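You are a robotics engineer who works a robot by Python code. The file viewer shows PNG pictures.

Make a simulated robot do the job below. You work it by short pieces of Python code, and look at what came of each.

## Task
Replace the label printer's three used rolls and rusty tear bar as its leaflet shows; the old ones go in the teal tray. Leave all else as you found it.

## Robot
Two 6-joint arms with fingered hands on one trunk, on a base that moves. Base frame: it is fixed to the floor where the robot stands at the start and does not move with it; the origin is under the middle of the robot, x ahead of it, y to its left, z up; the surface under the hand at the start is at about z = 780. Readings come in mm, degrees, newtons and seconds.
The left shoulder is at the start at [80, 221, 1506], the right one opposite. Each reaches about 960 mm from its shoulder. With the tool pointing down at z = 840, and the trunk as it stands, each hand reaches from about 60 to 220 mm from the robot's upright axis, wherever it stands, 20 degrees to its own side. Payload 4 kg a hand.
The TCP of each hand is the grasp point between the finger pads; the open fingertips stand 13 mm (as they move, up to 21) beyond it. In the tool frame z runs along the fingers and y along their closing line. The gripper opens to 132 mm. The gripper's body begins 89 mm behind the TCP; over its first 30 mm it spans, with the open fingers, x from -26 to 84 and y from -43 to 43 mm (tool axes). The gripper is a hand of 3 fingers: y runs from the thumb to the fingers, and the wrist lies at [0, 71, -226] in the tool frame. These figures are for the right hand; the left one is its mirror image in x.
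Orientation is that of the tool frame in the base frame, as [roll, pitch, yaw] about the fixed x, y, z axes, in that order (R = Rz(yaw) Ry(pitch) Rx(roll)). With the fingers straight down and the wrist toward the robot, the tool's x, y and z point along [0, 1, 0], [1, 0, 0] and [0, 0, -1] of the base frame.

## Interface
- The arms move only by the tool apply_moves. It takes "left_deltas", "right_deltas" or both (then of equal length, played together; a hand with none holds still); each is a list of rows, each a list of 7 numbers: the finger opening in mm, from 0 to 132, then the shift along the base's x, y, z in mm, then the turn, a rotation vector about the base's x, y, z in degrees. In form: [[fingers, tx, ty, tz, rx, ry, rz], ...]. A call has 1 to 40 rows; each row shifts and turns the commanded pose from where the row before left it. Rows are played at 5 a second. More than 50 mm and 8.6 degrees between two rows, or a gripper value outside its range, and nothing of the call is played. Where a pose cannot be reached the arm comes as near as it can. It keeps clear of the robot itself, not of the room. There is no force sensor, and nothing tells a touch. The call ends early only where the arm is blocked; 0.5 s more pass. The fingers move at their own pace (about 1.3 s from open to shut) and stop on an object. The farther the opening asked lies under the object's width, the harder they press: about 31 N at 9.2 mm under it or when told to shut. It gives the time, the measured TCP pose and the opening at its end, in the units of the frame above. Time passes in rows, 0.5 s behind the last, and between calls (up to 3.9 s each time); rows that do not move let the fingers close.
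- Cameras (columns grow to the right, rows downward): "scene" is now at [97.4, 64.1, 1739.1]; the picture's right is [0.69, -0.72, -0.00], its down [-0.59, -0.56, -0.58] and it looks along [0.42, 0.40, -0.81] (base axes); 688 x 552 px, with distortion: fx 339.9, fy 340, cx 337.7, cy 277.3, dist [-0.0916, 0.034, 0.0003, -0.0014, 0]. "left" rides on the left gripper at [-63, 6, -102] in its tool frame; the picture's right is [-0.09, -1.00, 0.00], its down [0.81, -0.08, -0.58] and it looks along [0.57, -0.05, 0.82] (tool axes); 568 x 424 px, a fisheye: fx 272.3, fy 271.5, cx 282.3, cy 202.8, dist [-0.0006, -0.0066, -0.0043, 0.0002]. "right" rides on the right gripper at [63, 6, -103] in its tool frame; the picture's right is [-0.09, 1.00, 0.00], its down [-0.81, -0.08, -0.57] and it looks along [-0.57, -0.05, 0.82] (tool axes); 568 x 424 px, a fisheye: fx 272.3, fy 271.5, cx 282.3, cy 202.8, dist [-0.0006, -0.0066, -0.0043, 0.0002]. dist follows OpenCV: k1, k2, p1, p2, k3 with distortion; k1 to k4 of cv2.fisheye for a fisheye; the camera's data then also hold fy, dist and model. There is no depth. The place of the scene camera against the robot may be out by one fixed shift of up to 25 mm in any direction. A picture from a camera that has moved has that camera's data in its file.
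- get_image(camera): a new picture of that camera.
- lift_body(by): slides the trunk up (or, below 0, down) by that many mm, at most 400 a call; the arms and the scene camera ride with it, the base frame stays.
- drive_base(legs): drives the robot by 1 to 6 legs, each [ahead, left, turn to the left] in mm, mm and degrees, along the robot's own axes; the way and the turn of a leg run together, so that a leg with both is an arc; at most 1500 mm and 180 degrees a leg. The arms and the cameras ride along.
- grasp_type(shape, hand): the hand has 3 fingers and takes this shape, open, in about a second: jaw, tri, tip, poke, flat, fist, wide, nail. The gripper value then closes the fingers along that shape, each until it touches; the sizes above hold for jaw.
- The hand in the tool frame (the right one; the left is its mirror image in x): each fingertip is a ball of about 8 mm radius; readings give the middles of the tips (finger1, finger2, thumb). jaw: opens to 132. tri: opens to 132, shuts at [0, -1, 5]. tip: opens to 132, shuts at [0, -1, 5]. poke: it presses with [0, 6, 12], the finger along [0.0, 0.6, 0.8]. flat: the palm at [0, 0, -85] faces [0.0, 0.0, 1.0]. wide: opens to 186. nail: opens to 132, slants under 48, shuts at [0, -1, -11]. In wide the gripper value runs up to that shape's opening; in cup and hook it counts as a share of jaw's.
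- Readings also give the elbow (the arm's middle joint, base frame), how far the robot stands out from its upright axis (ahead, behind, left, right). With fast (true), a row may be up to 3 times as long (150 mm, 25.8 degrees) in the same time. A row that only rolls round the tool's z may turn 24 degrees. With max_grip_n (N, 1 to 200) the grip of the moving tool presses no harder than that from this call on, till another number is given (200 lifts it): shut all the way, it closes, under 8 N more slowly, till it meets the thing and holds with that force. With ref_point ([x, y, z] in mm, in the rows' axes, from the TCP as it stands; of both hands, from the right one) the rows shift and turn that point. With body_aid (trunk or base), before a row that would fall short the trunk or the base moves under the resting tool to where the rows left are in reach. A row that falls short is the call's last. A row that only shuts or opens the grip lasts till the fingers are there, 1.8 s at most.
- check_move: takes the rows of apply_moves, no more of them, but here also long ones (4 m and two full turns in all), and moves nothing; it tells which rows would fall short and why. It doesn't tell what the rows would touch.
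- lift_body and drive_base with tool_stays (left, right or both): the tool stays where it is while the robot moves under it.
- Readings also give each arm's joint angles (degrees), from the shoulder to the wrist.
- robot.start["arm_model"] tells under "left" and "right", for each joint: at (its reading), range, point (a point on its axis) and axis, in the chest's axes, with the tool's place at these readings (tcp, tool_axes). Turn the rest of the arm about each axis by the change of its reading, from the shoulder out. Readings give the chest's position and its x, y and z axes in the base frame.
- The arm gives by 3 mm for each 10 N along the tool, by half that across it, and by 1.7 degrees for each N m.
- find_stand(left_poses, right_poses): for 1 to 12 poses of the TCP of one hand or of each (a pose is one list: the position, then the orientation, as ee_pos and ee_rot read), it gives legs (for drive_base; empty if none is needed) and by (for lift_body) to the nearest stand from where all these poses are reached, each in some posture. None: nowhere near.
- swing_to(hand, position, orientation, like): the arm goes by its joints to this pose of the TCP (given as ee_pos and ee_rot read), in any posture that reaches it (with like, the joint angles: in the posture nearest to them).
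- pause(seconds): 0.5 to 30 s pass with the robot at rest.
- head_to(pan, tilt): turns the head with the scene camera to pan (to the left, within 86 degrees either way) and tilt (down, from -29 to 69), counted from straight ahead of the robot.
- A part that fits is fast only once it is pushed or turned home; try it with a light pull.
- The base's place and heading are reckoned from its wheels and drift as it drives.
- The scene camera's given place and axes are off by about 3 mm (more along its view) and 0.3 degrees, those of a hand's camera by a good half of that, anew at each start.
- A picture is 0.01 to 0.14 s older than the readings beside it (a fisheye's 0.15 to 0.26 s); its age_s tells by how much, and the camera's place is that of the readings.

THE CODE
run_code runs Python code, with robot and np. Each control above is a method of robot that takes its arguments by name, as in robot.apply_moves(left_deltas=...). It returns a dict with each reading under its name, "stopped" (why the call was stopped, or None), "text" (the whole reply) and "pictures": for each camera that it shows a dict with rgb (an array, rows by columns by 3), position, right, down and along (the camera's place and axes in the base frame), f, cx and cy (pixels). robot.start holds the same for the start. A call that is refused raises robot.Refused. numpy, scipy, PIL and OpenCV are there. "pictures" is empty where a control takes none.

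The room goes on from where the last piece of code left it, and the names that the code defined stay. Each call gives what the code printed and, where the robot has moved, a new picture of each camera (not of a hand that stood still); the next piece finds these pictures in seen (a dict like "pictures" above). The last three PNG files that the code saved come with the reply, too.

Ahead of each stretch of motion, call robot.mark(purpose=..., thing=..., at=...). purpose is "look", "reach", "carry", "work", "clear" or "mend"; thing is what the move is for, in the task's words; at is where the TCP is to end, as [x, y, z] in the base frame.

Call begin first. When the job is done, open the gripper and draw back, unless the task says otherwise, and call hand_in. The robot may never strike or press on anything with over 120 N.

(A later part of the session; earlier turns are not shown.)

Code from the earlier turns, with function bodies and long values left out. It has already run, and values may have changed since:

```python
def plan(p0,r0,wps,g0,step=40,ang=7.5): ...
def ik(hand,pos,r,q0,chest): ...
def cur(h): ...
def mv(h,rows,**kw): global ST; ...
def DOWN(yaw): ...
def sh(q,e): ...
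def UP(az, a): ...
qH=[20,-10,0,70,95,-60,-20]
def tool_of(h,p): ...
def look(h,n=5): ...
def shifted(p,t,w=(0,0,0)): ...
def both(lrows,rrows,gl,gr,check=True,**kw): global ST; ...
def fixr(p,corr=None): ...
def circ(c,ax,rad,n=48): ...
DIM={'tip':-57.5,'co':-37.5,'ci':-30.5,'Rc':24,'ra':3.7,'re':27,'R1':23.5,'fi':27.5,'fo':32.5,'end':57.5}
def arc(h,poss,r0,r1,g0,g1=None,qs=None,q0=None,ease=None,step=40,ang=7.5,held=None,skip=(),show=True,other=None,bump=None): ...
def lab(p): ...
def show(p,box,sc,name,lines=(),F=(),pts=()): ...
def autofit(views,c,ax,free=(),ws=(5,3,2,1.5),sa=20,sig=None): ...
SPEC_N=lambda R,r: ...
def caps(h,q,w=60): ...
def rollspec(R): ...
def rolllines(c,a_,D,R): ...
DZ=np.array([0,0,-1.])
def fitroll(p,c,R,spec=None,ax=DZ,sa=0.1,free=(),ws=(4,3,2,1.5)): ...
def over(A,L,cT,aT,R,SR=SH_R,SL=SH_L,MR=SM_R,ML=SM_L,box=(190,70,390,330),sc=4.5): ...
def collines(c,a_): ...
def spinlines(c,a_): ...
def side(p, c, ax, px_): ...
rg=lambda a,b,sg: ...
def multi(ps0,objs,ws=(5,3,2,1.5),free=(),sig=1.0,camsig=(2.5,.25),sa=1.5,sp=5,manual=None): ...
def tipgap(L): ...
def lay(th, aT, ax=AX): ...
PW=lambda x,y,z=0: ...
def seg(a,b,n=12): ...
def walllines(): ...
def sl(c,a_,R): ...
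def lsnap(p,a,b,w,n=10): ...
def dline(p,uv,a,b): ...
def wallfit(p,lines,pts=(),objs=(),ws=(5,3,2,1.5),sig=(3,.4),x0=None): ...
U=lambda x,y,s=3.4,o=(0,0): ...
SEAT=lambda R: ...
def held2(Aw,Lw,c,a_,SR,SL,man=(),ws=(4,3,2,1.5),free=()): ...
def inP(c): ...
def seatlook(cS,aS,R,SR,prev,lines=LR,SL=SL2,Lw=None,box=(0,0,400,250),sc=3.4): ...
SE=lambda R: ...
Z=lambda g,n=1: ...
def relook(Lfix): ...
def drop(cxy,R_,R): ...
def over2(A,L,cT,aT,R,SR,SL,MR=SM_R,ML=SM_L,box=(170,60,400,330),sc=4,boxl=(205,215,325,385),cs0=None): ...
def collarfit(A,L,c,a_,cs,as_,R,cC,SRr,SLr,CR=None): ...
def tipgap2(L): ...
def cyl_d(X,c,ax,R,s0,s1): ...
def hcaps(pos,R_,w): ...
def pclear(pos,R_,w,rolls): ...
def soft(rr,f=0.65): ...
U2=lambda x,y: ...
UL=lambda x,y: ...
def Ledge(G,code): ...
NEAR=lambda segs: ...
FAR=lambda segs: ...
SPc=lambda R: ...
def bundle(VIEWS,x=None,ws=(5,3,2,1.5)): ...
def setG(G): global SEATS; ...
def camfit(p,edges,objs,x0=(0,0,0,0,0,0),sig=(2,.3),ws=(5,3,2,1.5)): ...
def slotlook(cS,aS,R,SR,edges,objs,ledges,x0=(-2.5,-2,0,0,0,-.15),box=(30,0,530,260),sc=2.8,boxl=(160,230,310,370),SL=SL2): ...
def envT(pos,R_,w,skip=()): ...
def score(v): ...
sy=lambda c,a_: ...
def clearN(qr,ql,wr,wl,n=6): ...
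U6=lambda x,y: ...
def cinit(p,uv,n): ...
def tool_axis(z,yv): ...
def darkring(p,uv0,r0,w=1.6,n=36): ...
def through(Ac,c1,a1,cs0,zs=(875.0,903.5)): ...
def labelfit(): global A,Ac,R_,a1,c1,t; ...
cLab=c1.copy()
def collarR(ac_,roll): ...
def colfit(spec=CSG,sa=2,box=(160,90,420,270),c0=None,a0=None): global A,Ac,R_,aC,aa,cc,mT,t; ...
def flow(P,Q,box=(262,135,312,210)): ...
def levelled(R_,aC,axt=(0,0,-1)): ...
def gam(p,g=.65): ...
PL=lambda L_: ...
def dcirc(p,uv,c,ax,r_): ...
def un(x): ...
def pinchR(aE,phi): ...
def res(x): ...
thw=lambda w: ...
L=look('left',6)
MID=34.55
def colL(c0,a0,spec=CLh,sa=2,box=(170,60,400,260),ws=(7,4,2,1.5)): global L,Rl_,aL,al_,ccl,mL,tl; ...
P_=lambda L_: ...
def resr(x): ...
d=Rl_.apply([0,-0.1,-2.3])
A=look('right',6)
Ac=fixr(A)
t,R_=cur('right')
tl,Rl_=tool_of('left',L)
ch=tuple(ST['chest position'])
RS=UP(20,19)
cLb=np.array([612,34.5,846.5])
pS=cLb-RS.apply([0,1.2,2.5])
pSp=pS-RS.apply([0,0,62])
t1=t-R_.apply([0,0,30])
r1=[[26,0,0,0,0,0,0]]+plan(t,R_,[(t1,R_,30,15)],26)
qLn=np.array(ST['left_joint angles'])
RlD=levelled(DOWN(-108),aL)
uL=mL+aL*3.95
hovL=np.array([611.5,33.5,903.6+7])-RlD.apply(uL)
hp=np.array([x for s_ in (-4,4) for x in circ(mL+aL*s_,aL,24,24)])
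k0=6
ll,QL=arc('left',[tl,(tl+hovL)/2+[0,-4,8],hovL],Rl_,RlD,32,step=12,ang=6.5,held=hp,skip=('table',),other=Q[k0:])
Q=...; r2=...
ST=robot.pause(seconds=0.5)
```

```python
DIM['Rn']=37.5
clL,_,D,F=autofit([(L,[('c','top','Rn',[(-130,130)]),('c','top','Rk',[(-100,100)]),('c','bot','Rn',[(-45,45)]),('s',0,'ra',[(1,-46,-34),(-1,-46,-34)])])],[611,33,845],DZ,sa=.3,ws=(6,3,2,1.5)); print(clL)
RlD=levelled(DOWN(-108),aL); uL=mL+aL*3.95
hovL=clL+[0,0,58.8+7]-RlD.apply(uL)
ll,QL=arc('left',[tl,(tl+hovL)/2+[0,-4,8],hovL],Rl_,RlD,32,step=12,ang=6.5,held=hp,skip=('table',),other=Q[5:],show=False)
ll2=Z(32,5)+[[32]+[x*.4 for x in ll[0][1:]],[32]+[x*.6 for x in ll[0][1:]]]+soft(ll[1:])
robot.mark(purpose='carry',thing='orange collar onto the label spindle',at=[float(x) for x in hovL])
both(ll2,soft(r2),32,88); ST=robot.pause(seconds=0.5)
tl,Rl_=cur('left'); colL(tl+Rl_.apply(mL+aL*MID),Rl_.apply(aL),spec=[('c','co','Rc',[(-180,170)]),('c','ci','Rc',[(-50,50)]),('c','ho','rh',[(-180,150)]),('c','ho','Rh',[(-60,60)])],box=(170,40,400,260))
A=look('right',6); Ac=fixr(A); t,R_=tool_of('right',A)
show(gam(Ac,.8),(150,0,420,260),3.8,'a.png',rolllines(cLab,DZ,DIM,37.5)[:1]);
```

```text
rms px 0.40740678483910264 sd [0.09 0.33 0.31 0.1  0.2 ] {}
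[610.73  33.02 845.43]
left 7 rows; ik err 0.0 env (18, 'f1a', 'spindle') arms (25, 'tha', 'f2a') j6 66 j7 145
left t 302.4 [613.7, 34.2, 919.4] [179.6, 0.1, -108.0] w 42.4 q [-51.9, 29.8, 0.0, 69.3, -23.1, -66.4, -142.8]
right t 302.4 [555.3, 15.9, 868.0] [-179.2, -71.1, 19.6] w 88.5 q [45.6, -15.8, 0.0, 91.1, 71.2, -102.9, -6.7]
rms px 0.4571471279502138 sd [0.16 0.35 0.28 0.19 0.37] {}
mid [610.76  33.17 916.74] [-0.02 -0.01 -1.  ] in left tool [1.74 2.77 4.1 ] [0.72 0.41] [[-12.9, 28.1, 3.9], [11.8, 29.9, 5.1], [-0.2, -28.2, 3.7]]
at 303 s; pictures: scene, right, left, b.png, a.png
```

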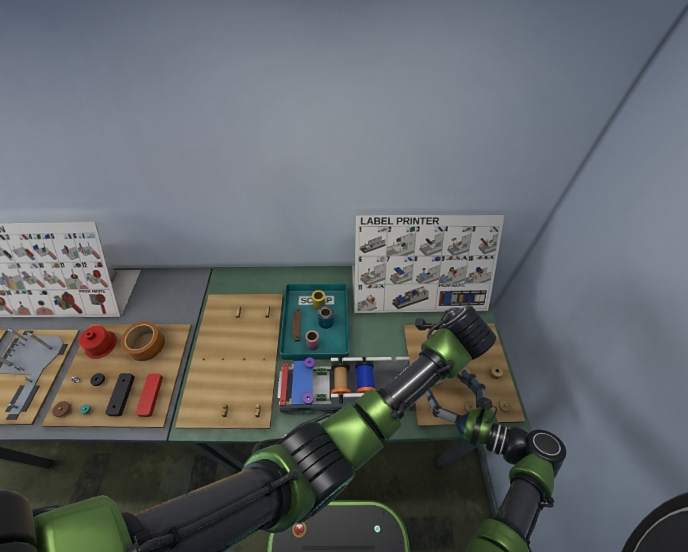

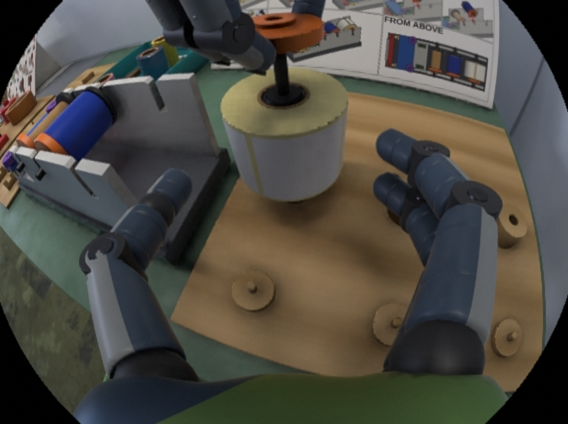

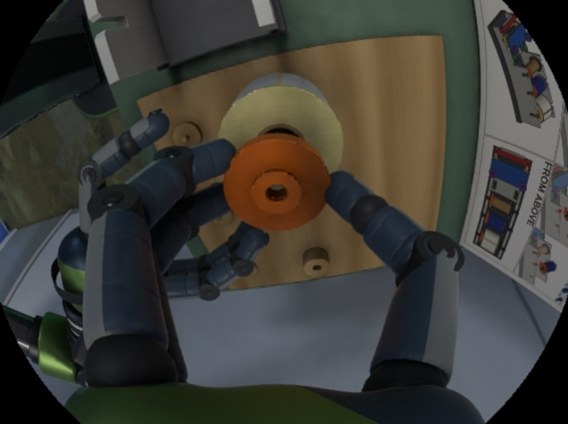

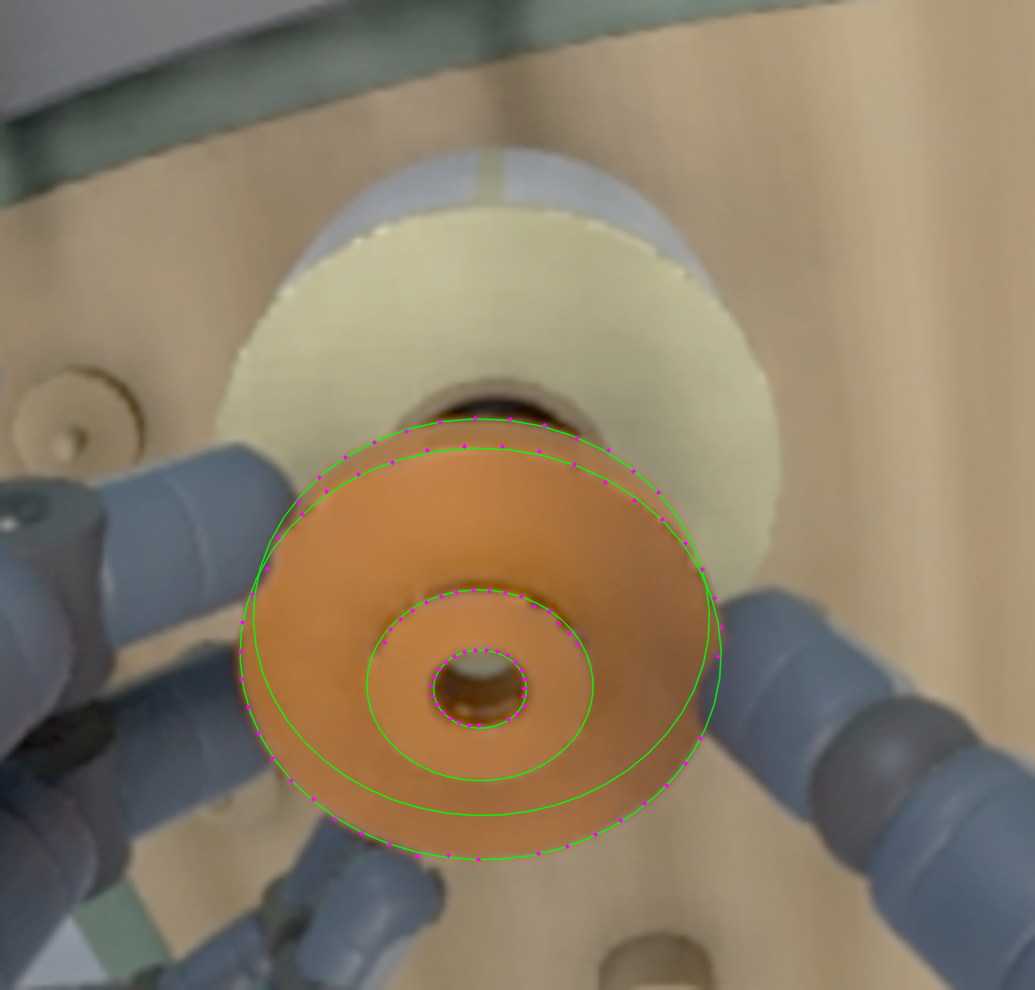

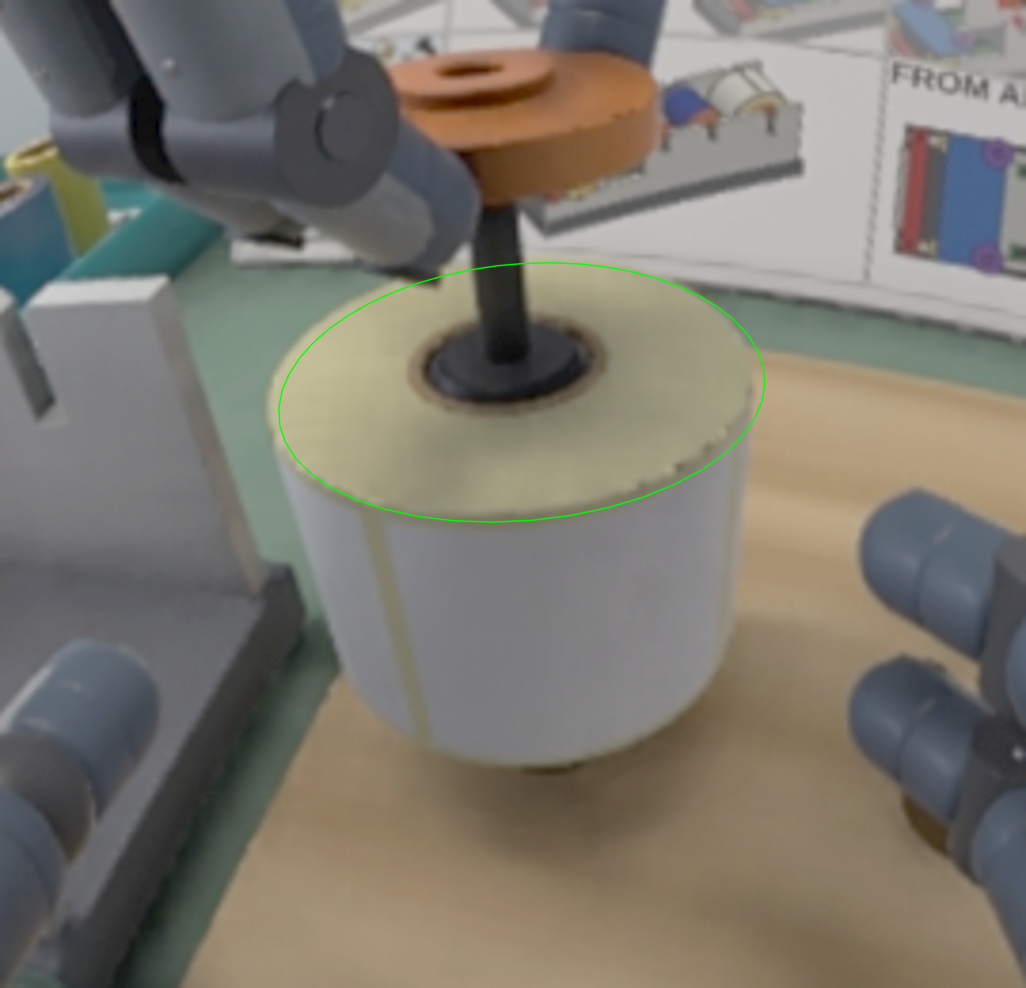

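```python
LR=[('c','top','Rn',[(-180,-150),(-110,170)]),('c','top','Rk',[(-110,110)]),('c','bot','Rn',[(-55,55)]),('s',0,'Rn',[(1,-20,15),(-1,-20,15)]),('s',0,'ra',[(1,-50,-35),(-1,-50,-35)])]
LL=[('c','top','Rn',[(-65,65)]),('c','top','Rk',[(-35,35)]),('c','bot','Rn',[(-40,40)])]
CRr=[('c','co','Rc',[(5,150)]),('c','ci','Rc',[(5,75)]),('c','ho','Rh',[(-70,150)]),('c','ho','rh',[(-180,150)])]
CLl=[('c','co','Rc',[(-180,170)]),('c','ci','Rc',[(-50,50)]),('c','ho','rh',[(-180,150)]),('c','ho','Rh',[(-60,60)])]
cR,aR_,D,F=autofit([(Ac,LR)],cLab+[0,2.5,0.5],DZ,sa=.5,ws=(6,3,2,1.5)); print('label in right',cR,np.degrees(aR_[:2]))
cLl,aLl,D,F=autofit([(L,LL)],clL+[1.5,0,0],DZ,sa=.3,ws=(6,3,2,1.5)); print('label in left',cLl,'collar hole in left',ccl+al_*-30.6)
Lsh=shifted(L,cR-cLl)
O,ps,Fs,D=multi([Ac,Lsh],[(cR,aR_,[LR,LL]),(ccl+cR-cLl,al_,[CRr,CLl])],ws=(5,3,2,1.5))
(c1,a1),(cc,aa)=O; tip=c1+a1*-58.8; hole=cc+aa*-30.6
print('tip',tip,np.degrees(a1[:2]),'hole',hole,np.degrees(aa[:2]),'shift',tip-hole)
Ls=rolllines(c1,a1,D,37.5)+[circ(cc+aa*s_,aa,r_) for s_,r_ in ((DIM['co'],24),(-30.6,24),(DIM['ho'],4.5),(DIM['ho'],11),(-30.6,3.7))]+[circ(tip,a1,3.7)]
show(gam(ps[0],.8),(200,0,370,210),4.8,'a.png',Ls,Fs[0][0]+Fs[1][0]); show(gam(ps[1],.8),(190,60,370,240),5.5,'b.png',Ls,Fs[0][1]+Fs[1][1]);
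```

```text
rms px 0.41940871750955583 sd [0.19 0.09 0.15 0.18 0.13] {}
label in right [612.75  36.53 845.64] [0.47 0.17]
rms px 0.8591182097249188 sd [0.13 0.21 0.89 0.2  0.24] {}
label in left [612.13  34.38 853.7 ] collar hole in left [610.7   33.14 912.79]
rms [[0.44, 0.84], [0.74, 0.47]] cam [-1.41 -0.2   0.32  0.09 -0.37 -0.01] {}
tip [611.86  36.11 904.83] [0.59 0.31] hole [610.77  35.55 905.21] [0.04 0.27] shift [ 1.1   0.57 -0.38]
at 303 s; pictures: a.png, b.png
```

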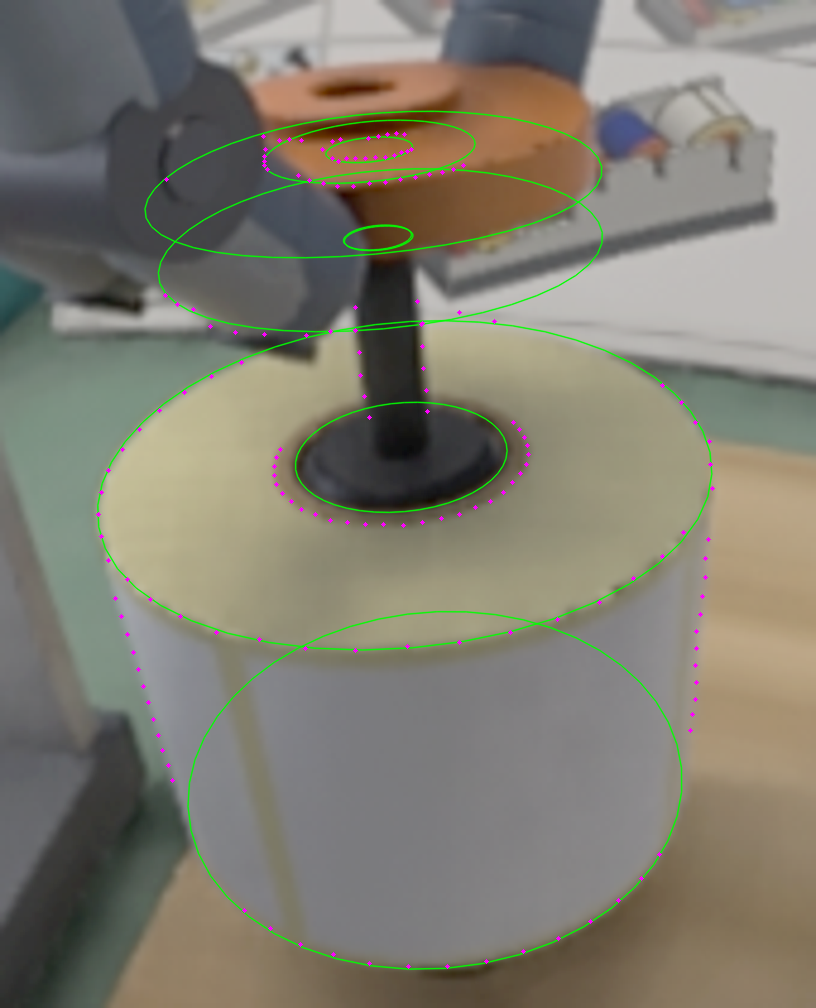

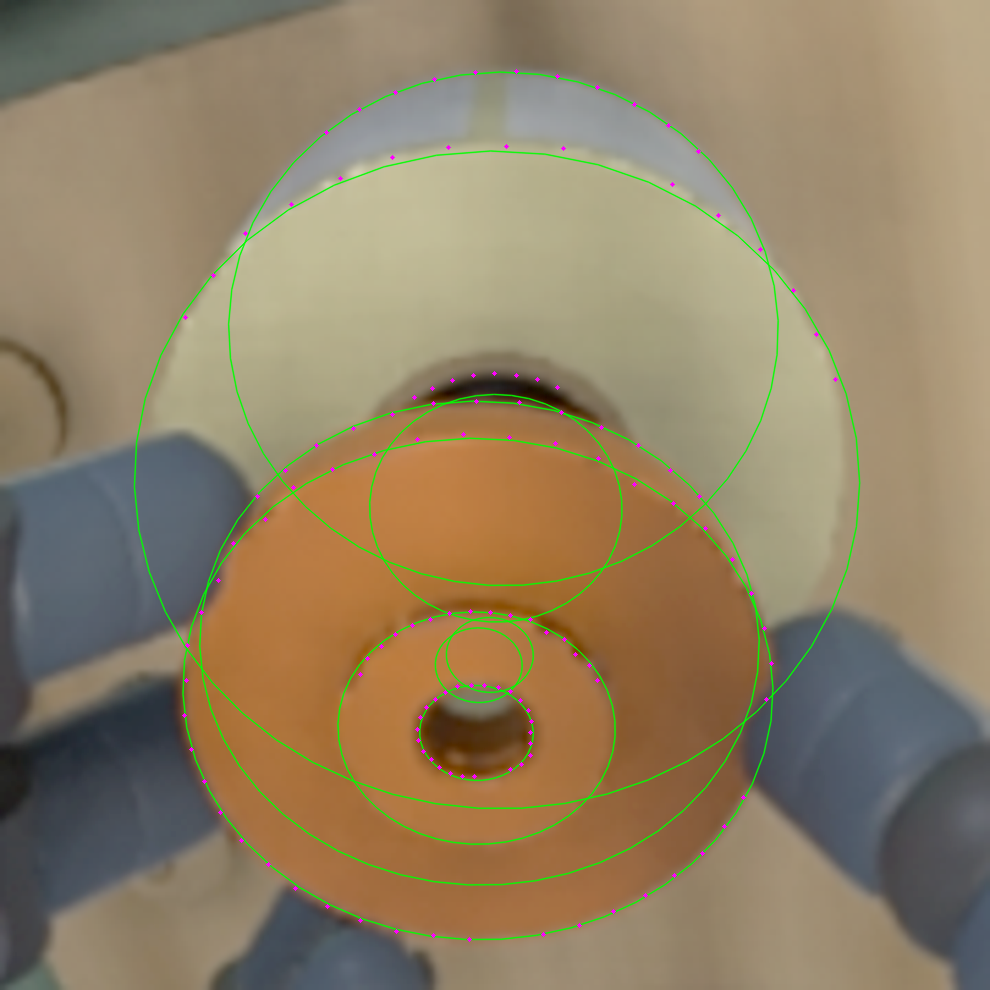

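```python
LL=[('c','top','Rn',[(-72,-45),(-35,35),(45,100)]),('c','top','Rb',[(-35,35)]),('c','bot','Rn',[(-40,40)])]
LL0=[('c','top','Rn',[(-72,-50),(50,100)]),('c','bot','Rn',[(-40,40)])]
cLl,aLl,D,F=autofit([(L,LL0)],clL+[1.5,0.5,1],DZ,sa=.3,ws=(6,3,2,1.5)); print('label in left',cLl)
cLl,aLl,D,F=autofit([(L,LL)],cLl,DZ,sa=.3,ws=(1.5,1.2)); print('label in left',cLl,'collar hole in left',ccl+al_*-30.6)
LR=[('c','top','Rn',[(-180,-150),(-110,170)]),('c','top','Rk',[(-110,110)]),('c','bot','Rn',[(-55,55)]),('s',0,'Rn',[(1,-20,15),(-1,-20,15)])]
Lsh=shifted(L,cR-cLl)
O,ps,Fs,D=multi([Ac,Lsh],[(cR,aR_,[LR,LL]),(ccl+cR-cLl,al_,[CRr,CLl])],ws=(4,3,2,1.3))
(c1,a1),(cc,aa)=O; tip=c1+a1*-58.8; hole=cc+aa*-30.6
print('tip',tip,np.degrees(a1[:2]),'hole',hole,np.degrees(aa[:2]),'shift',tip-hole)
ca,aa_,D2,F2=autofit([(Ac,[('s',0,'ra',[(1,-50,-36),(-1,-50,-36)])])],c1,a1,sa=.5,ws=(3,2,1.3),free=('ra',),sig=[.5]); print('axle only',ca+aa_*-58.8,ca+aa_*-43,c1+a1*-43)
Ls=rolllines(c1,a1,D,37.5)+[circ(cc+aa*s_,aa,r_) for s_,r_ in ((DIM['co'],24),(-30.6,24),(DIM['ho'],4.5),(DIM['ho'],11),(-30.6,3.7))]+[circ(tip,a1,3.7)]
show(gam(ps[0],.8),(220,0,350,130),7.5,'a.png',Ls,Fs[0][0]+Fs[1][0]+F2[0]); show(gam(ps[1],.8),(190,60,370,240),5.5,'b.png',Ls,Fs[0][1]+Fs[1][1]);
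```

```text
rms px 0.31355999972765985 sd [0.09 0.22 0.49 0.15 0.25] {}
label in left [612.    33.41 845.59]
rms px 0.32195909920659327 sd [0.09 0.17 0.55 0.14 0.17] {}
label in left [611.96  33.44 845.87] collar hole in left [610.7   33.14 912.79]
rms [[0.41, 0.35], [0.51, 0.41]] cam [-1.26  0.23 -0.41 -0.09 -0.41 -0.01] {}
tip [612.26  36.61 904.39] [ 0.55 -0.07] hole [611.04  36.42 912.2 ] [-0.56 -0.12] shift [ 1.22  0.19 -7.82]
rms px 0.12149410533474946 sd [12.89  5.14 20.02  0.49  0.47] {'ra': np.float64(3.68)}
axle only [612.31  36.3  903.18] [612.46  36.3  887.38] [612.42  36.59 888.59]
at 303 s; pictures: a.png, b.png
```

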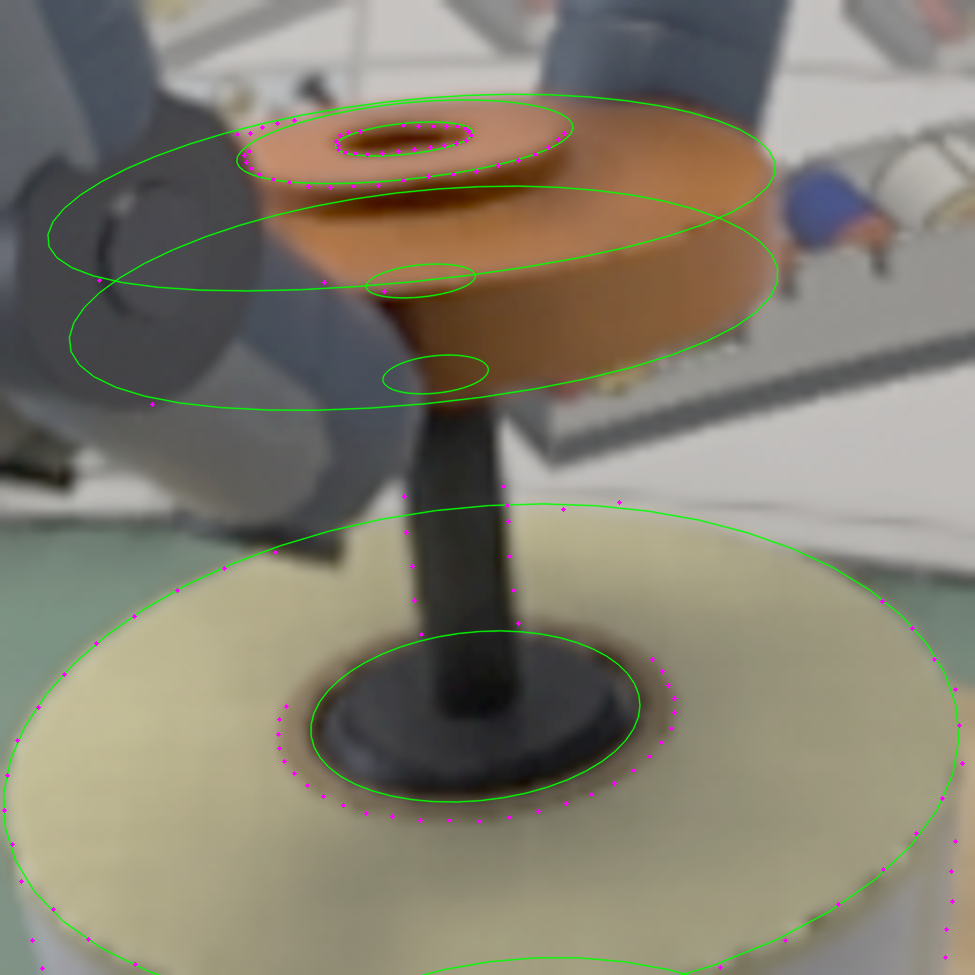

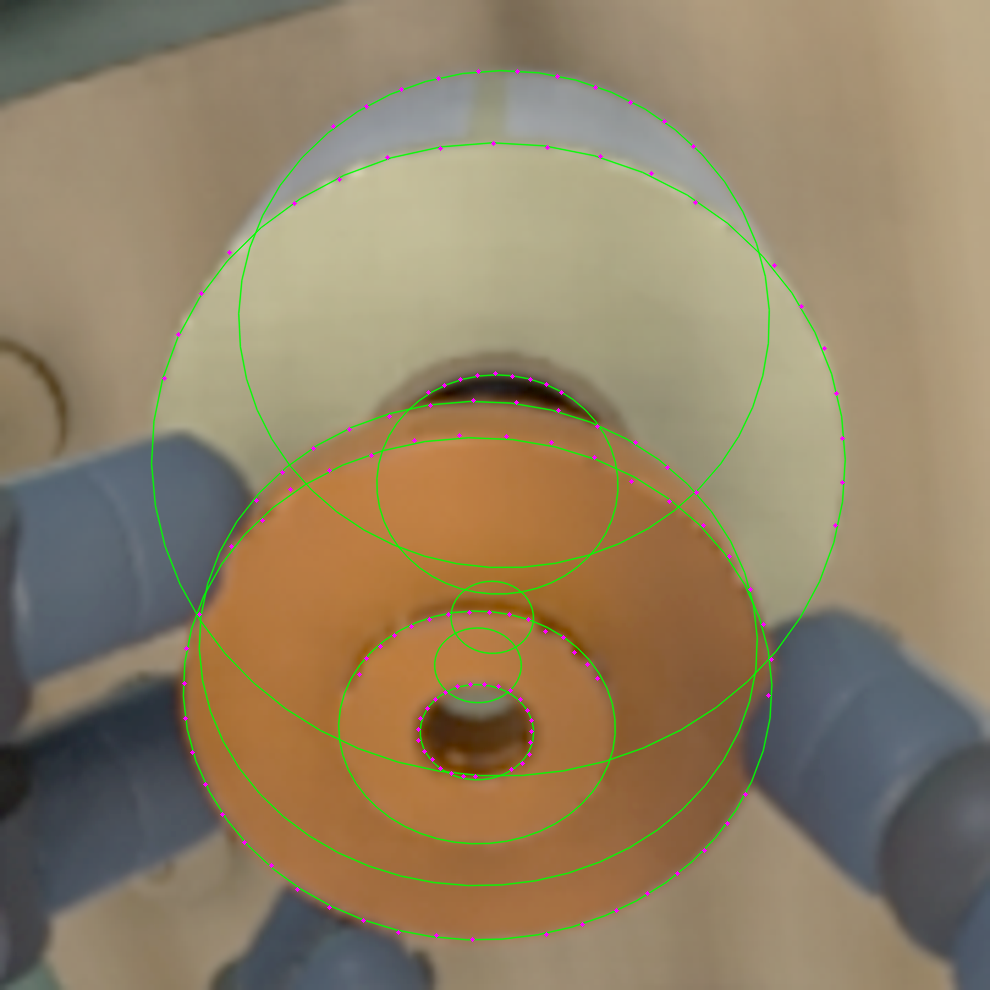

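```python
robot.mark(purpose='work',thing='orange collar onto the label spindle',at=[float(x) for x in tl+[1.2,0,-22]])
mv('left',[[32,1.1,0,-2,0,-0.8,0],[32,0,0,-3,0,0,0],[32,0,0,-2,0,0,0],[32,0,0,-2,0,0,0],[32,0,0,-2,0,0,0],[32,0,0,-3,0,0,0],[32,0,0,-4,0,0,0],[32,0,0,-4,0,0,0]])
ST=robot.pause(seconds=0.5)
tl,Rl_=cur('left'); CLa=[('c','co','Rc',[(-180,170)]),('c','ci','Rc',[(-50,50)]),('c','ho','Rh',[(-60,60)])]
colL(tl+Rl_.apply(mL+aL*MID),Rl_.apply(aL),spec=CLa,box=(170,40,400,260))
A=look('right',6); Ac=fixr(A); show(gam(Ac,.8),(210,0,370,140),6.5,'a.png');
```

```text
left t 304.9 [616.2, 33.3, 898.5] [-179.6, 0.4, -107.9] w 42.4 q [-52.1, 29.6, 0.0, 65.7, -24.8, -62.5, -140.8]
rms px 0.476945726180491 sd [0.15 0.39 0.3  0.19 0.44] {}
mid [611.73  31.87 892.44] [ 0.01 -0.   -1.  ] in left tool [1.87 2.75 4.28] [0.64 0.05] [[-12.9, 28.1, 3.9], [11.8, 29.9, 5.1], [-0.2, -28.2, 3.7]]
at 305 s; pictures: scene, left, b.png, a.png
```

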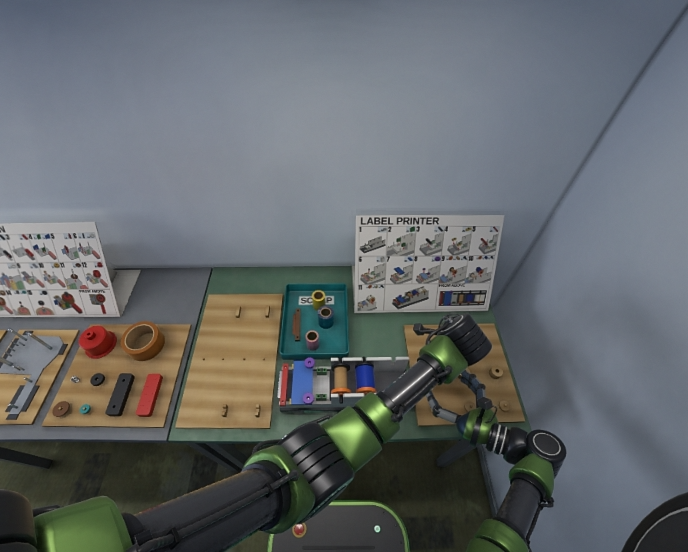

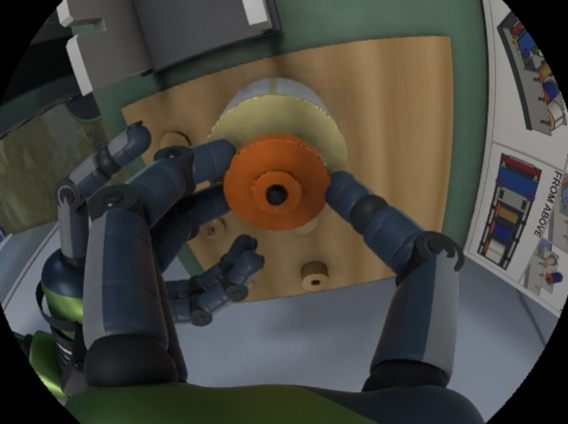

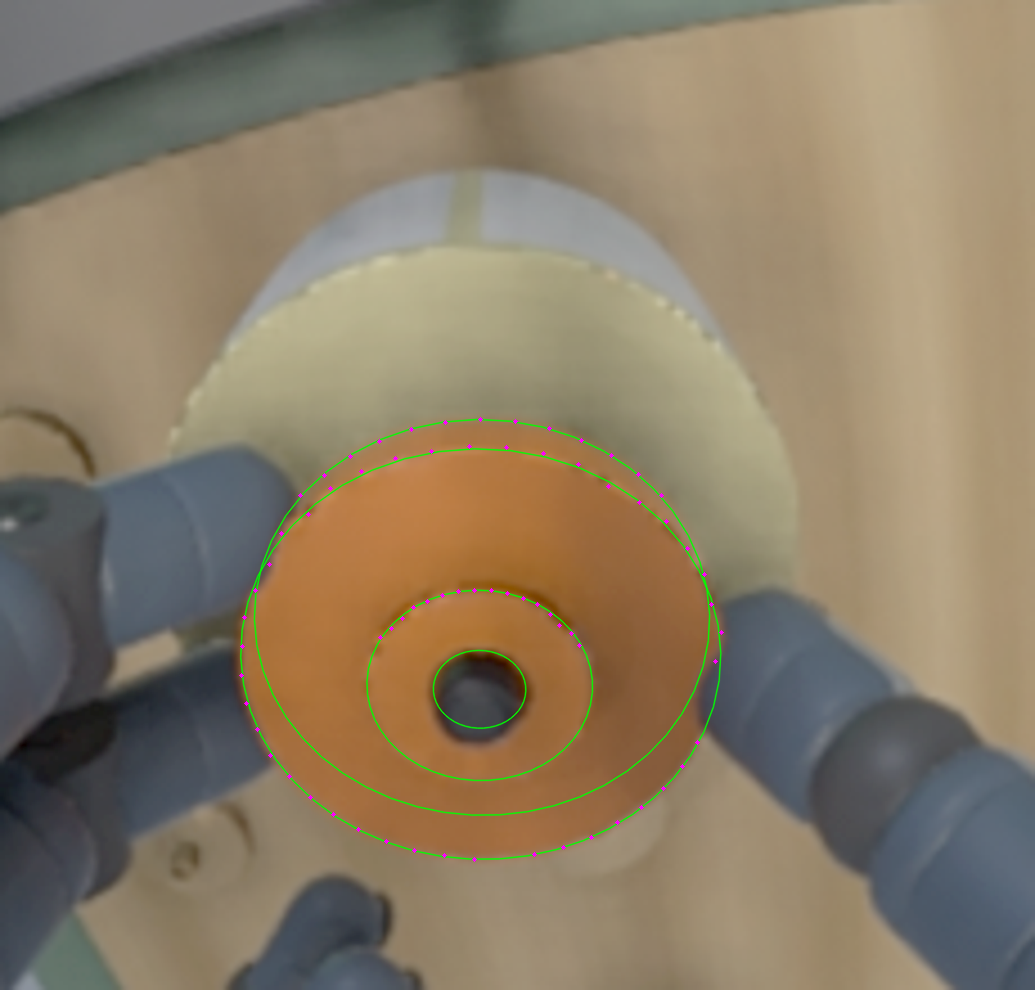

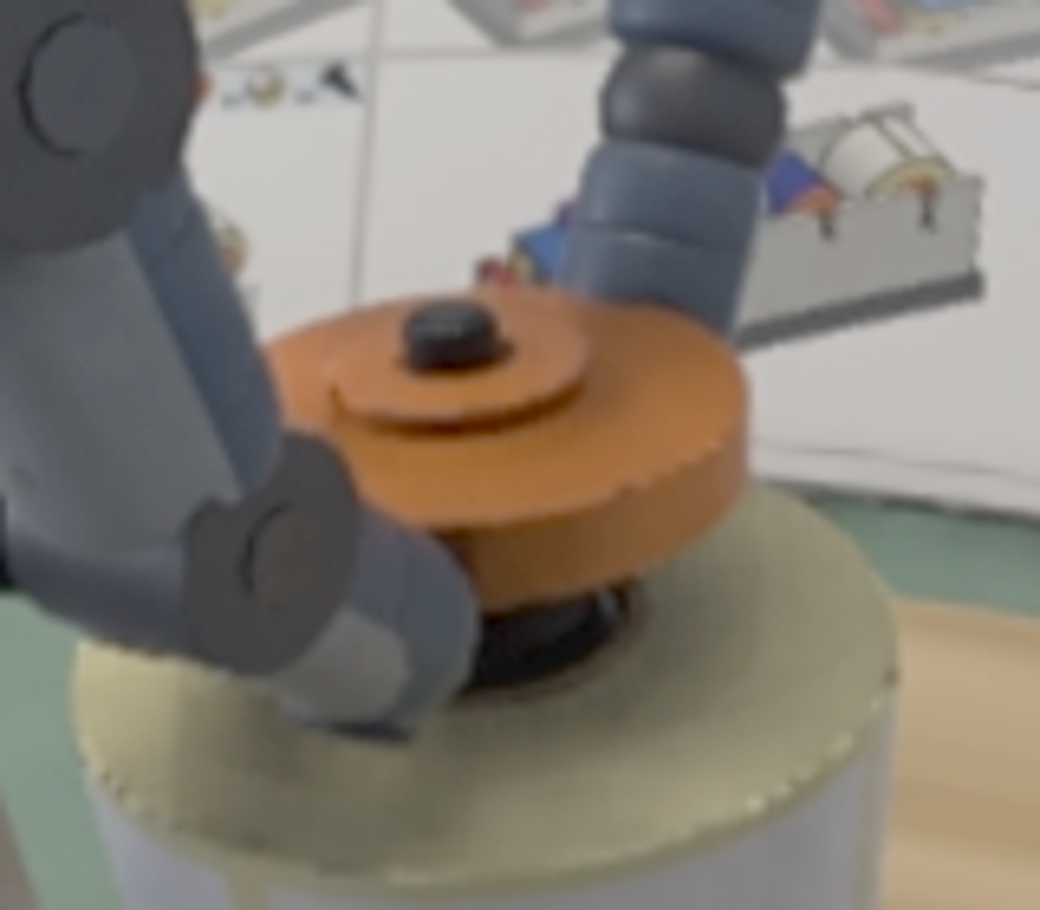

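```python
robot.mark(purpose='work',thing='orange collar down the axle',at=[615.5,33.5,890.5])
mv('left',[[32,0,0,-4,0,0,0],[32,0,0,-3,0,0,0],[32,0,0,0,0,0,0],[52,0,0,0,0,0,0],[54,0,0,0,0,0,0],[54,0,0,8,0,0,0],[54,0,0,12,0,0,0]])
ST=robot.pause(seconds=0.5)
def seat(c0):
    global A,Ac,t,R_
    A=look('right',8); Ac=fixr(A); t,R_=tool_of('right',A)
    LRs=[('c','top','Rn',[(-25,110)]),('c','bot','Rn',[(-55,55)]),('s',0,'Rn',[(1,-20,15),(-1,-20,15)])]
    c1,a1,D,F=autofit([(Ac,LRs)],cR,aR_,sa=.5,ws=(3,2,1.3))
    CS_=[('c','co','Rc',[(5,150)]),('c','ci','Rc',[(5,75)]),('c','ho','Rh',[(-70,150)])]
    cc,aa,D2,F2=autofit([(Ac,CS_)],c1+[0,0,c0],a1,sa=1,ws=(5,3,2,1.3))
    print('label',c1,'collar',cc,np.degrees(aa[:2]),'collar above seat',(c1-cc)@a1)
    show(gam(Ac,.8),(210,0,370,140),6.5,'a.png',[circ(cc+aa*s_,aa,r_) for s_,r_ in ((DIM['co'],24),(-30.6,24),(DIM['ho'],11))]+[circ(c1+a1*-58.8,a1,3.7),circ(c1+a1*-29.5,a1,37.5)],F[0]+F2[0])
    return c1,a1,cc,aa
A=look('right',8); Ac=fixr(A); show(gam(Ac,.8),(210,0,370,140),6.5,'b.png',[circ(cR+aR_*s_,aR_,r_) for s_,r_ in ((DIM['co'],24),(-30.6,24),(DIM['ho'],11),(-58.8,3.7))]);
```

```text
left t 307.9 [614.9, 33.7, 911.1] [-179.5, 0.4, -107.9] w 54.2 q [-52.1, 29.5, 0.0, 67.9, -24.3, -64.3, -141.7]
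at 308 s; pictures: scene, left, b.png
```

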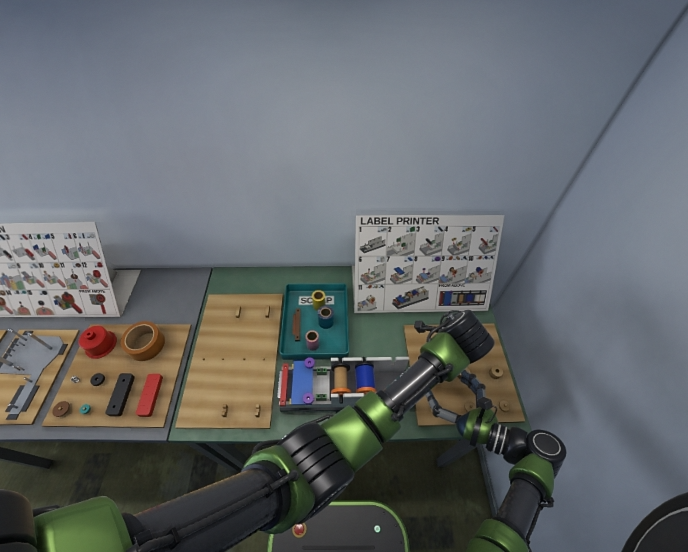

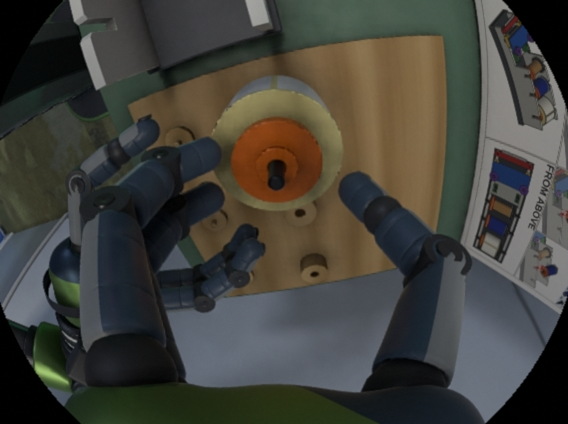

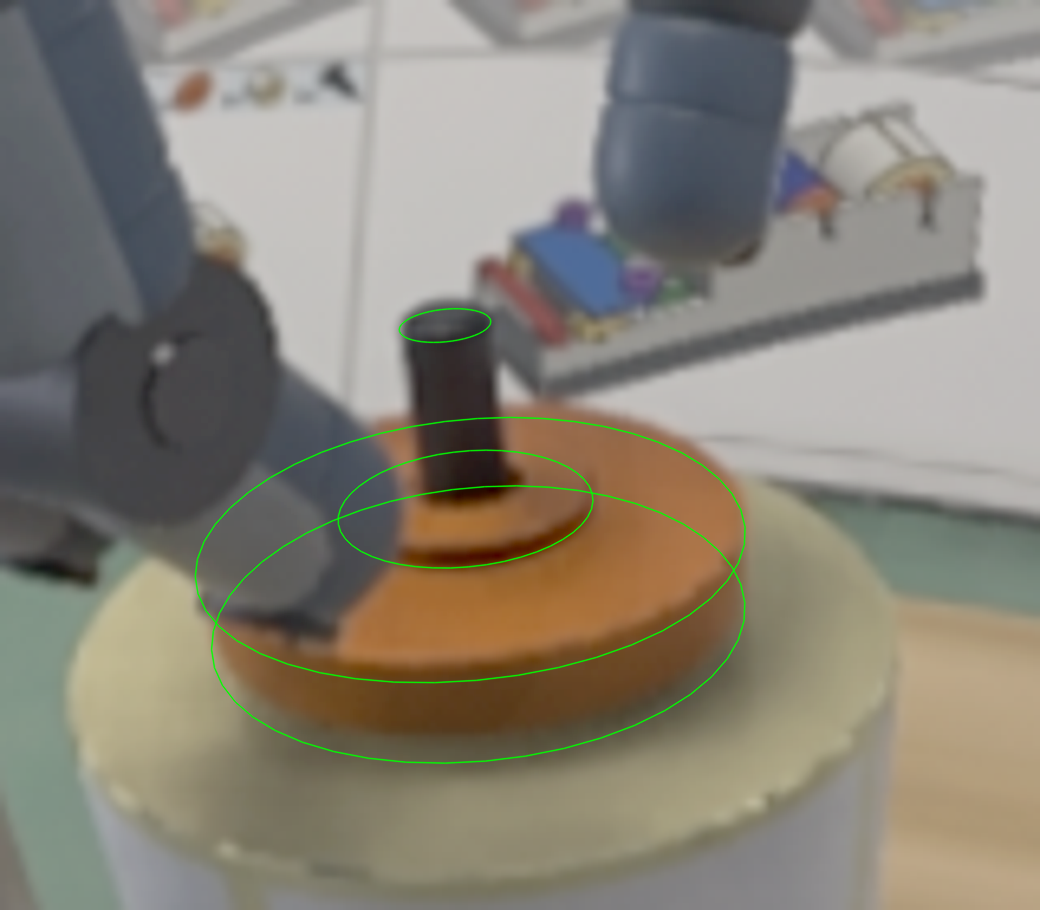

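```python
c1,a1,cc,aa=seat(2)
robot.mark(purpose='work',thing='orange collar, pressed home',at=[614,34,896])
mv('left',[[36,-0.5,0.2,0,0,0,0],[19,-0.4,0.1,-3,0,0,0],[19,0,0,-5,0,0,0],[19,0,0,-4,0,0,0],[19,0,0,-3,0,0,0],[19,0,0,-2.5,0,0,0],[19,0,0,-2,0,0,0]])
ST=robot.pause(seconds=0.5); print(ST['left_fingertips'],ST['left_ee_pos'])
A=look('right',8); Ac=fixr(A); show(gam(Ac,.8),(210,0,370,140),6.5,'b.png',[circ(cR+aR_*s_,aR_,r_) for s_,r_ in ((DIM['co'],24),(-30.6,24),(-58.8,3.7))]);
```

```text
rms px 0.4578490873852123 sd [0.23 0.1  0.32 0.23 0.18] {}
rms px 0.47571928250009415 sd [0.99 0.6  0.52 0.65 0.47] {}
label [612.4   36.33 846.84] collar [615.34  36.9  847.03] [1.82 0.67] collar above seat 0.1226790490264552
left t 311.1 [616.1, 33.4, 898.5] [-179.0, 0.3, -107.9] w 19.4 q [-52.1, 29.6, 0.0, 65.6, -24.9, -62.0, -140.6]
[[-12.3, 18.9, 5.3], [11.7, 18.2, 5.1], [-0.1, -24.0, 5.9]] [614.7, 34.1, 900.0]
at 312 s; pictures: scene, left, a.png, b.png
```

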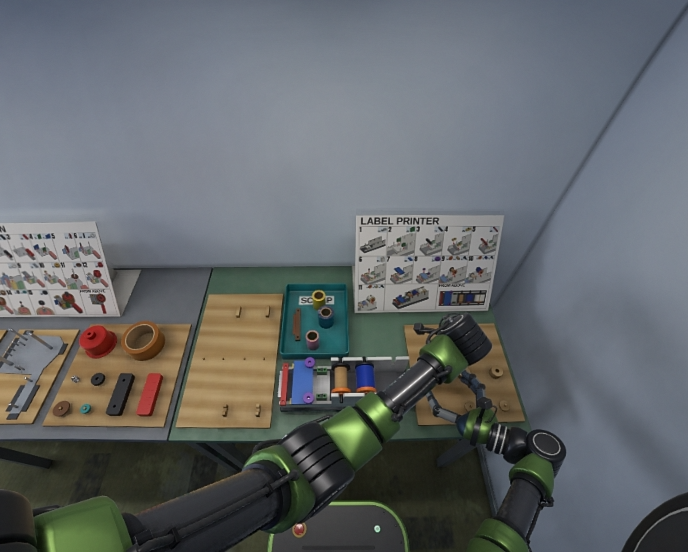

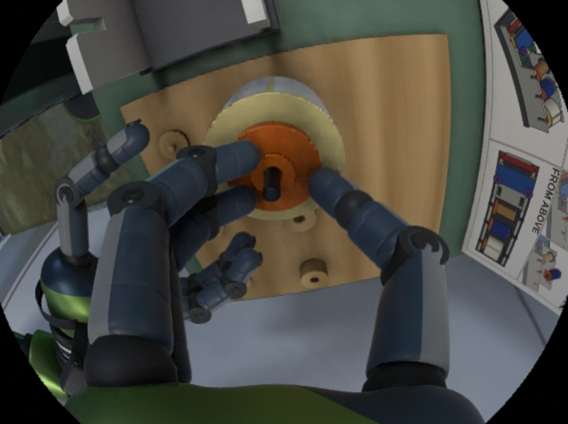

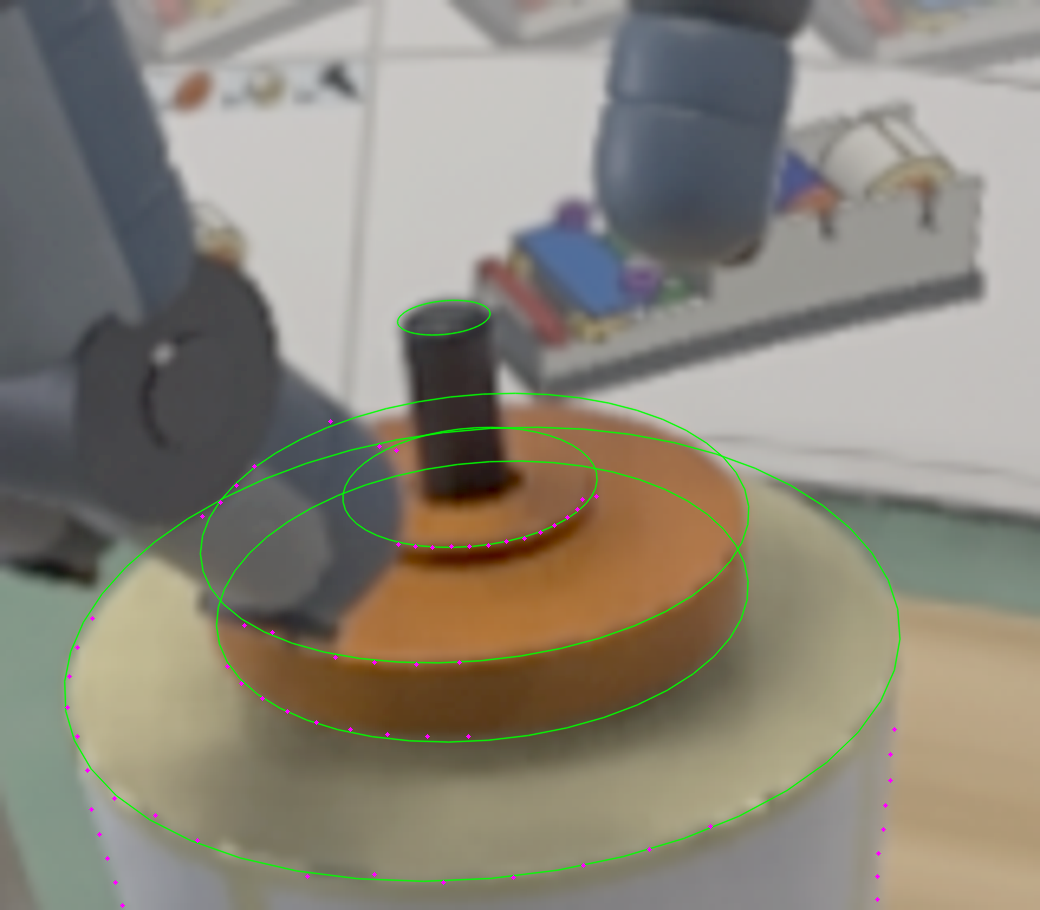

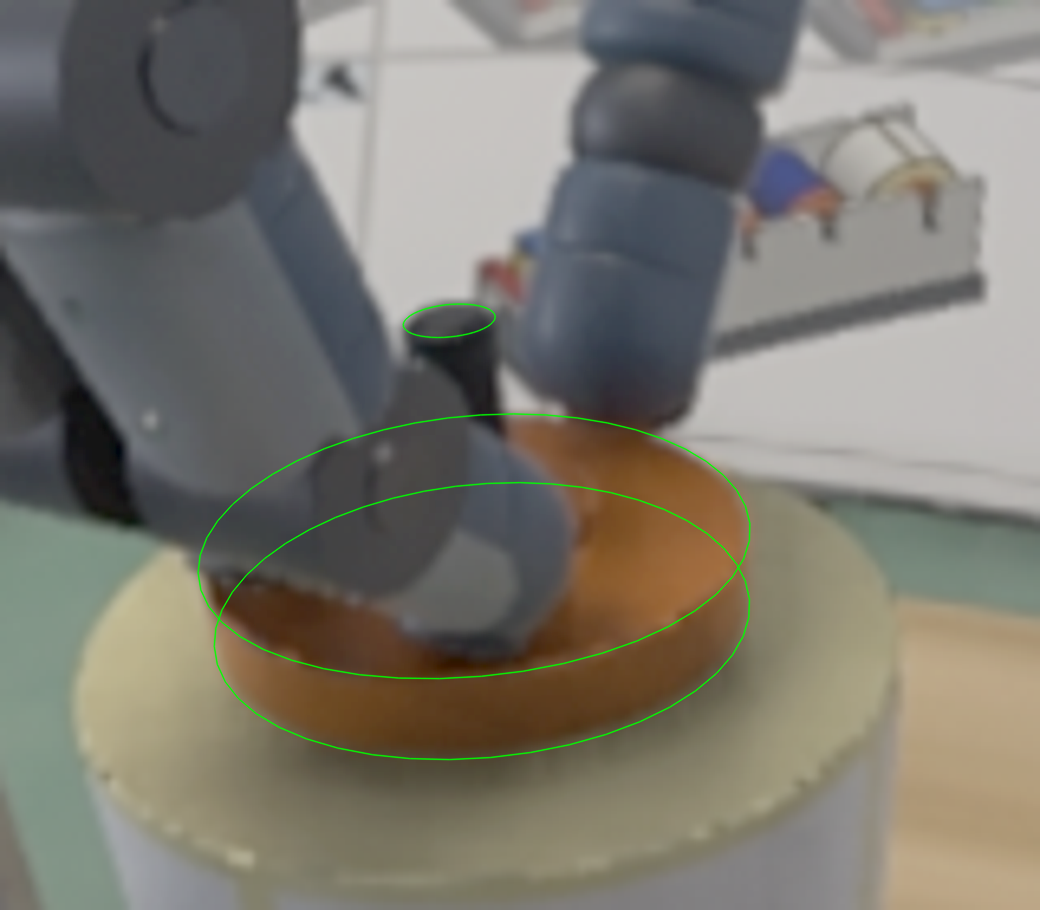

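```python
robot.mark(purpose='work',thing='orange collar, checked with a light pull',at=[615,33.5,890.5])
mv('left',[[19,0,0,7,0,0,0],[19,0.9,-0.3,5,0,0,0],[40,0,0,0,0,0,0],[57,0,0,0,0,0,0],[57,0,0,-3,0,0,0]])
ST=robot.pause(seconds=0.5)
L=look('left',8); tl,Rl_=tool_of('left',L)
SLz=[('c','co','Rc',[(-180,170)]),('c','ci','Rc',[(-50,50)]),('c','ho','Rh',[(-60,60)]),('c','tip','ra',[(100,260)]),('s',0,'ra',[(1,-56,-50),(-1,-56,-50)])]
cz,az_,D,F=autofit([(L,SLz)],[611.8,33.4,845.6],DZ,sa=.5,free=('tip',),sig=[5],ws=(5,3,2,1.3)); print(cz,np.degrees(az_[:2]),'mid in tool',Rl_.inv().apply(cz-az_*MID-tl),ST['left_fingertips'])
show(gam(L,.8),(200,70,360,240),6,'b.png',[circ(cz+az_*s_,az_,r_) for s_,r_ in ((DIM['co'],24),(-30.6,24),(DIM['ho'],11),(D['tip'],3.7),(-29.5,37.5))],F[0])
A=look('right',8); A_before=A; Ac=fixr(A); show(gam(Ac,.8),(210,0,370,140),6.5,'a.png',[circ(cR+aR_*s_,aR_,r_) for s_,r_ in ((DIM['co'],24),(-30.6,24),(-58.8,3.7),(-29.5,37.5))]);
```

```text
left t 314.0 [614.3, 34.3, 900.5] [-179.4, 0.4, -108.0] w 56.7 q [-52.2, 29.6, 0.0, 66.1, -24.7, -62.8, -140.9]
rms px 0.3575467913688457 sd [0.14 0.31 0.31 0.15 0.33] {'tip': np.float64(-58.78)}
[610.92  32.09 845.78] [0.1  0.12] mid in tool [ 1.6   3.87 19.21] [[-11.7, 36.1, 4.8], [11.9, 36.1, 5.1], [-0.1, -36.8, 4.5]]
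at 315 s; pictures: scene, left, b.png, a.png
```

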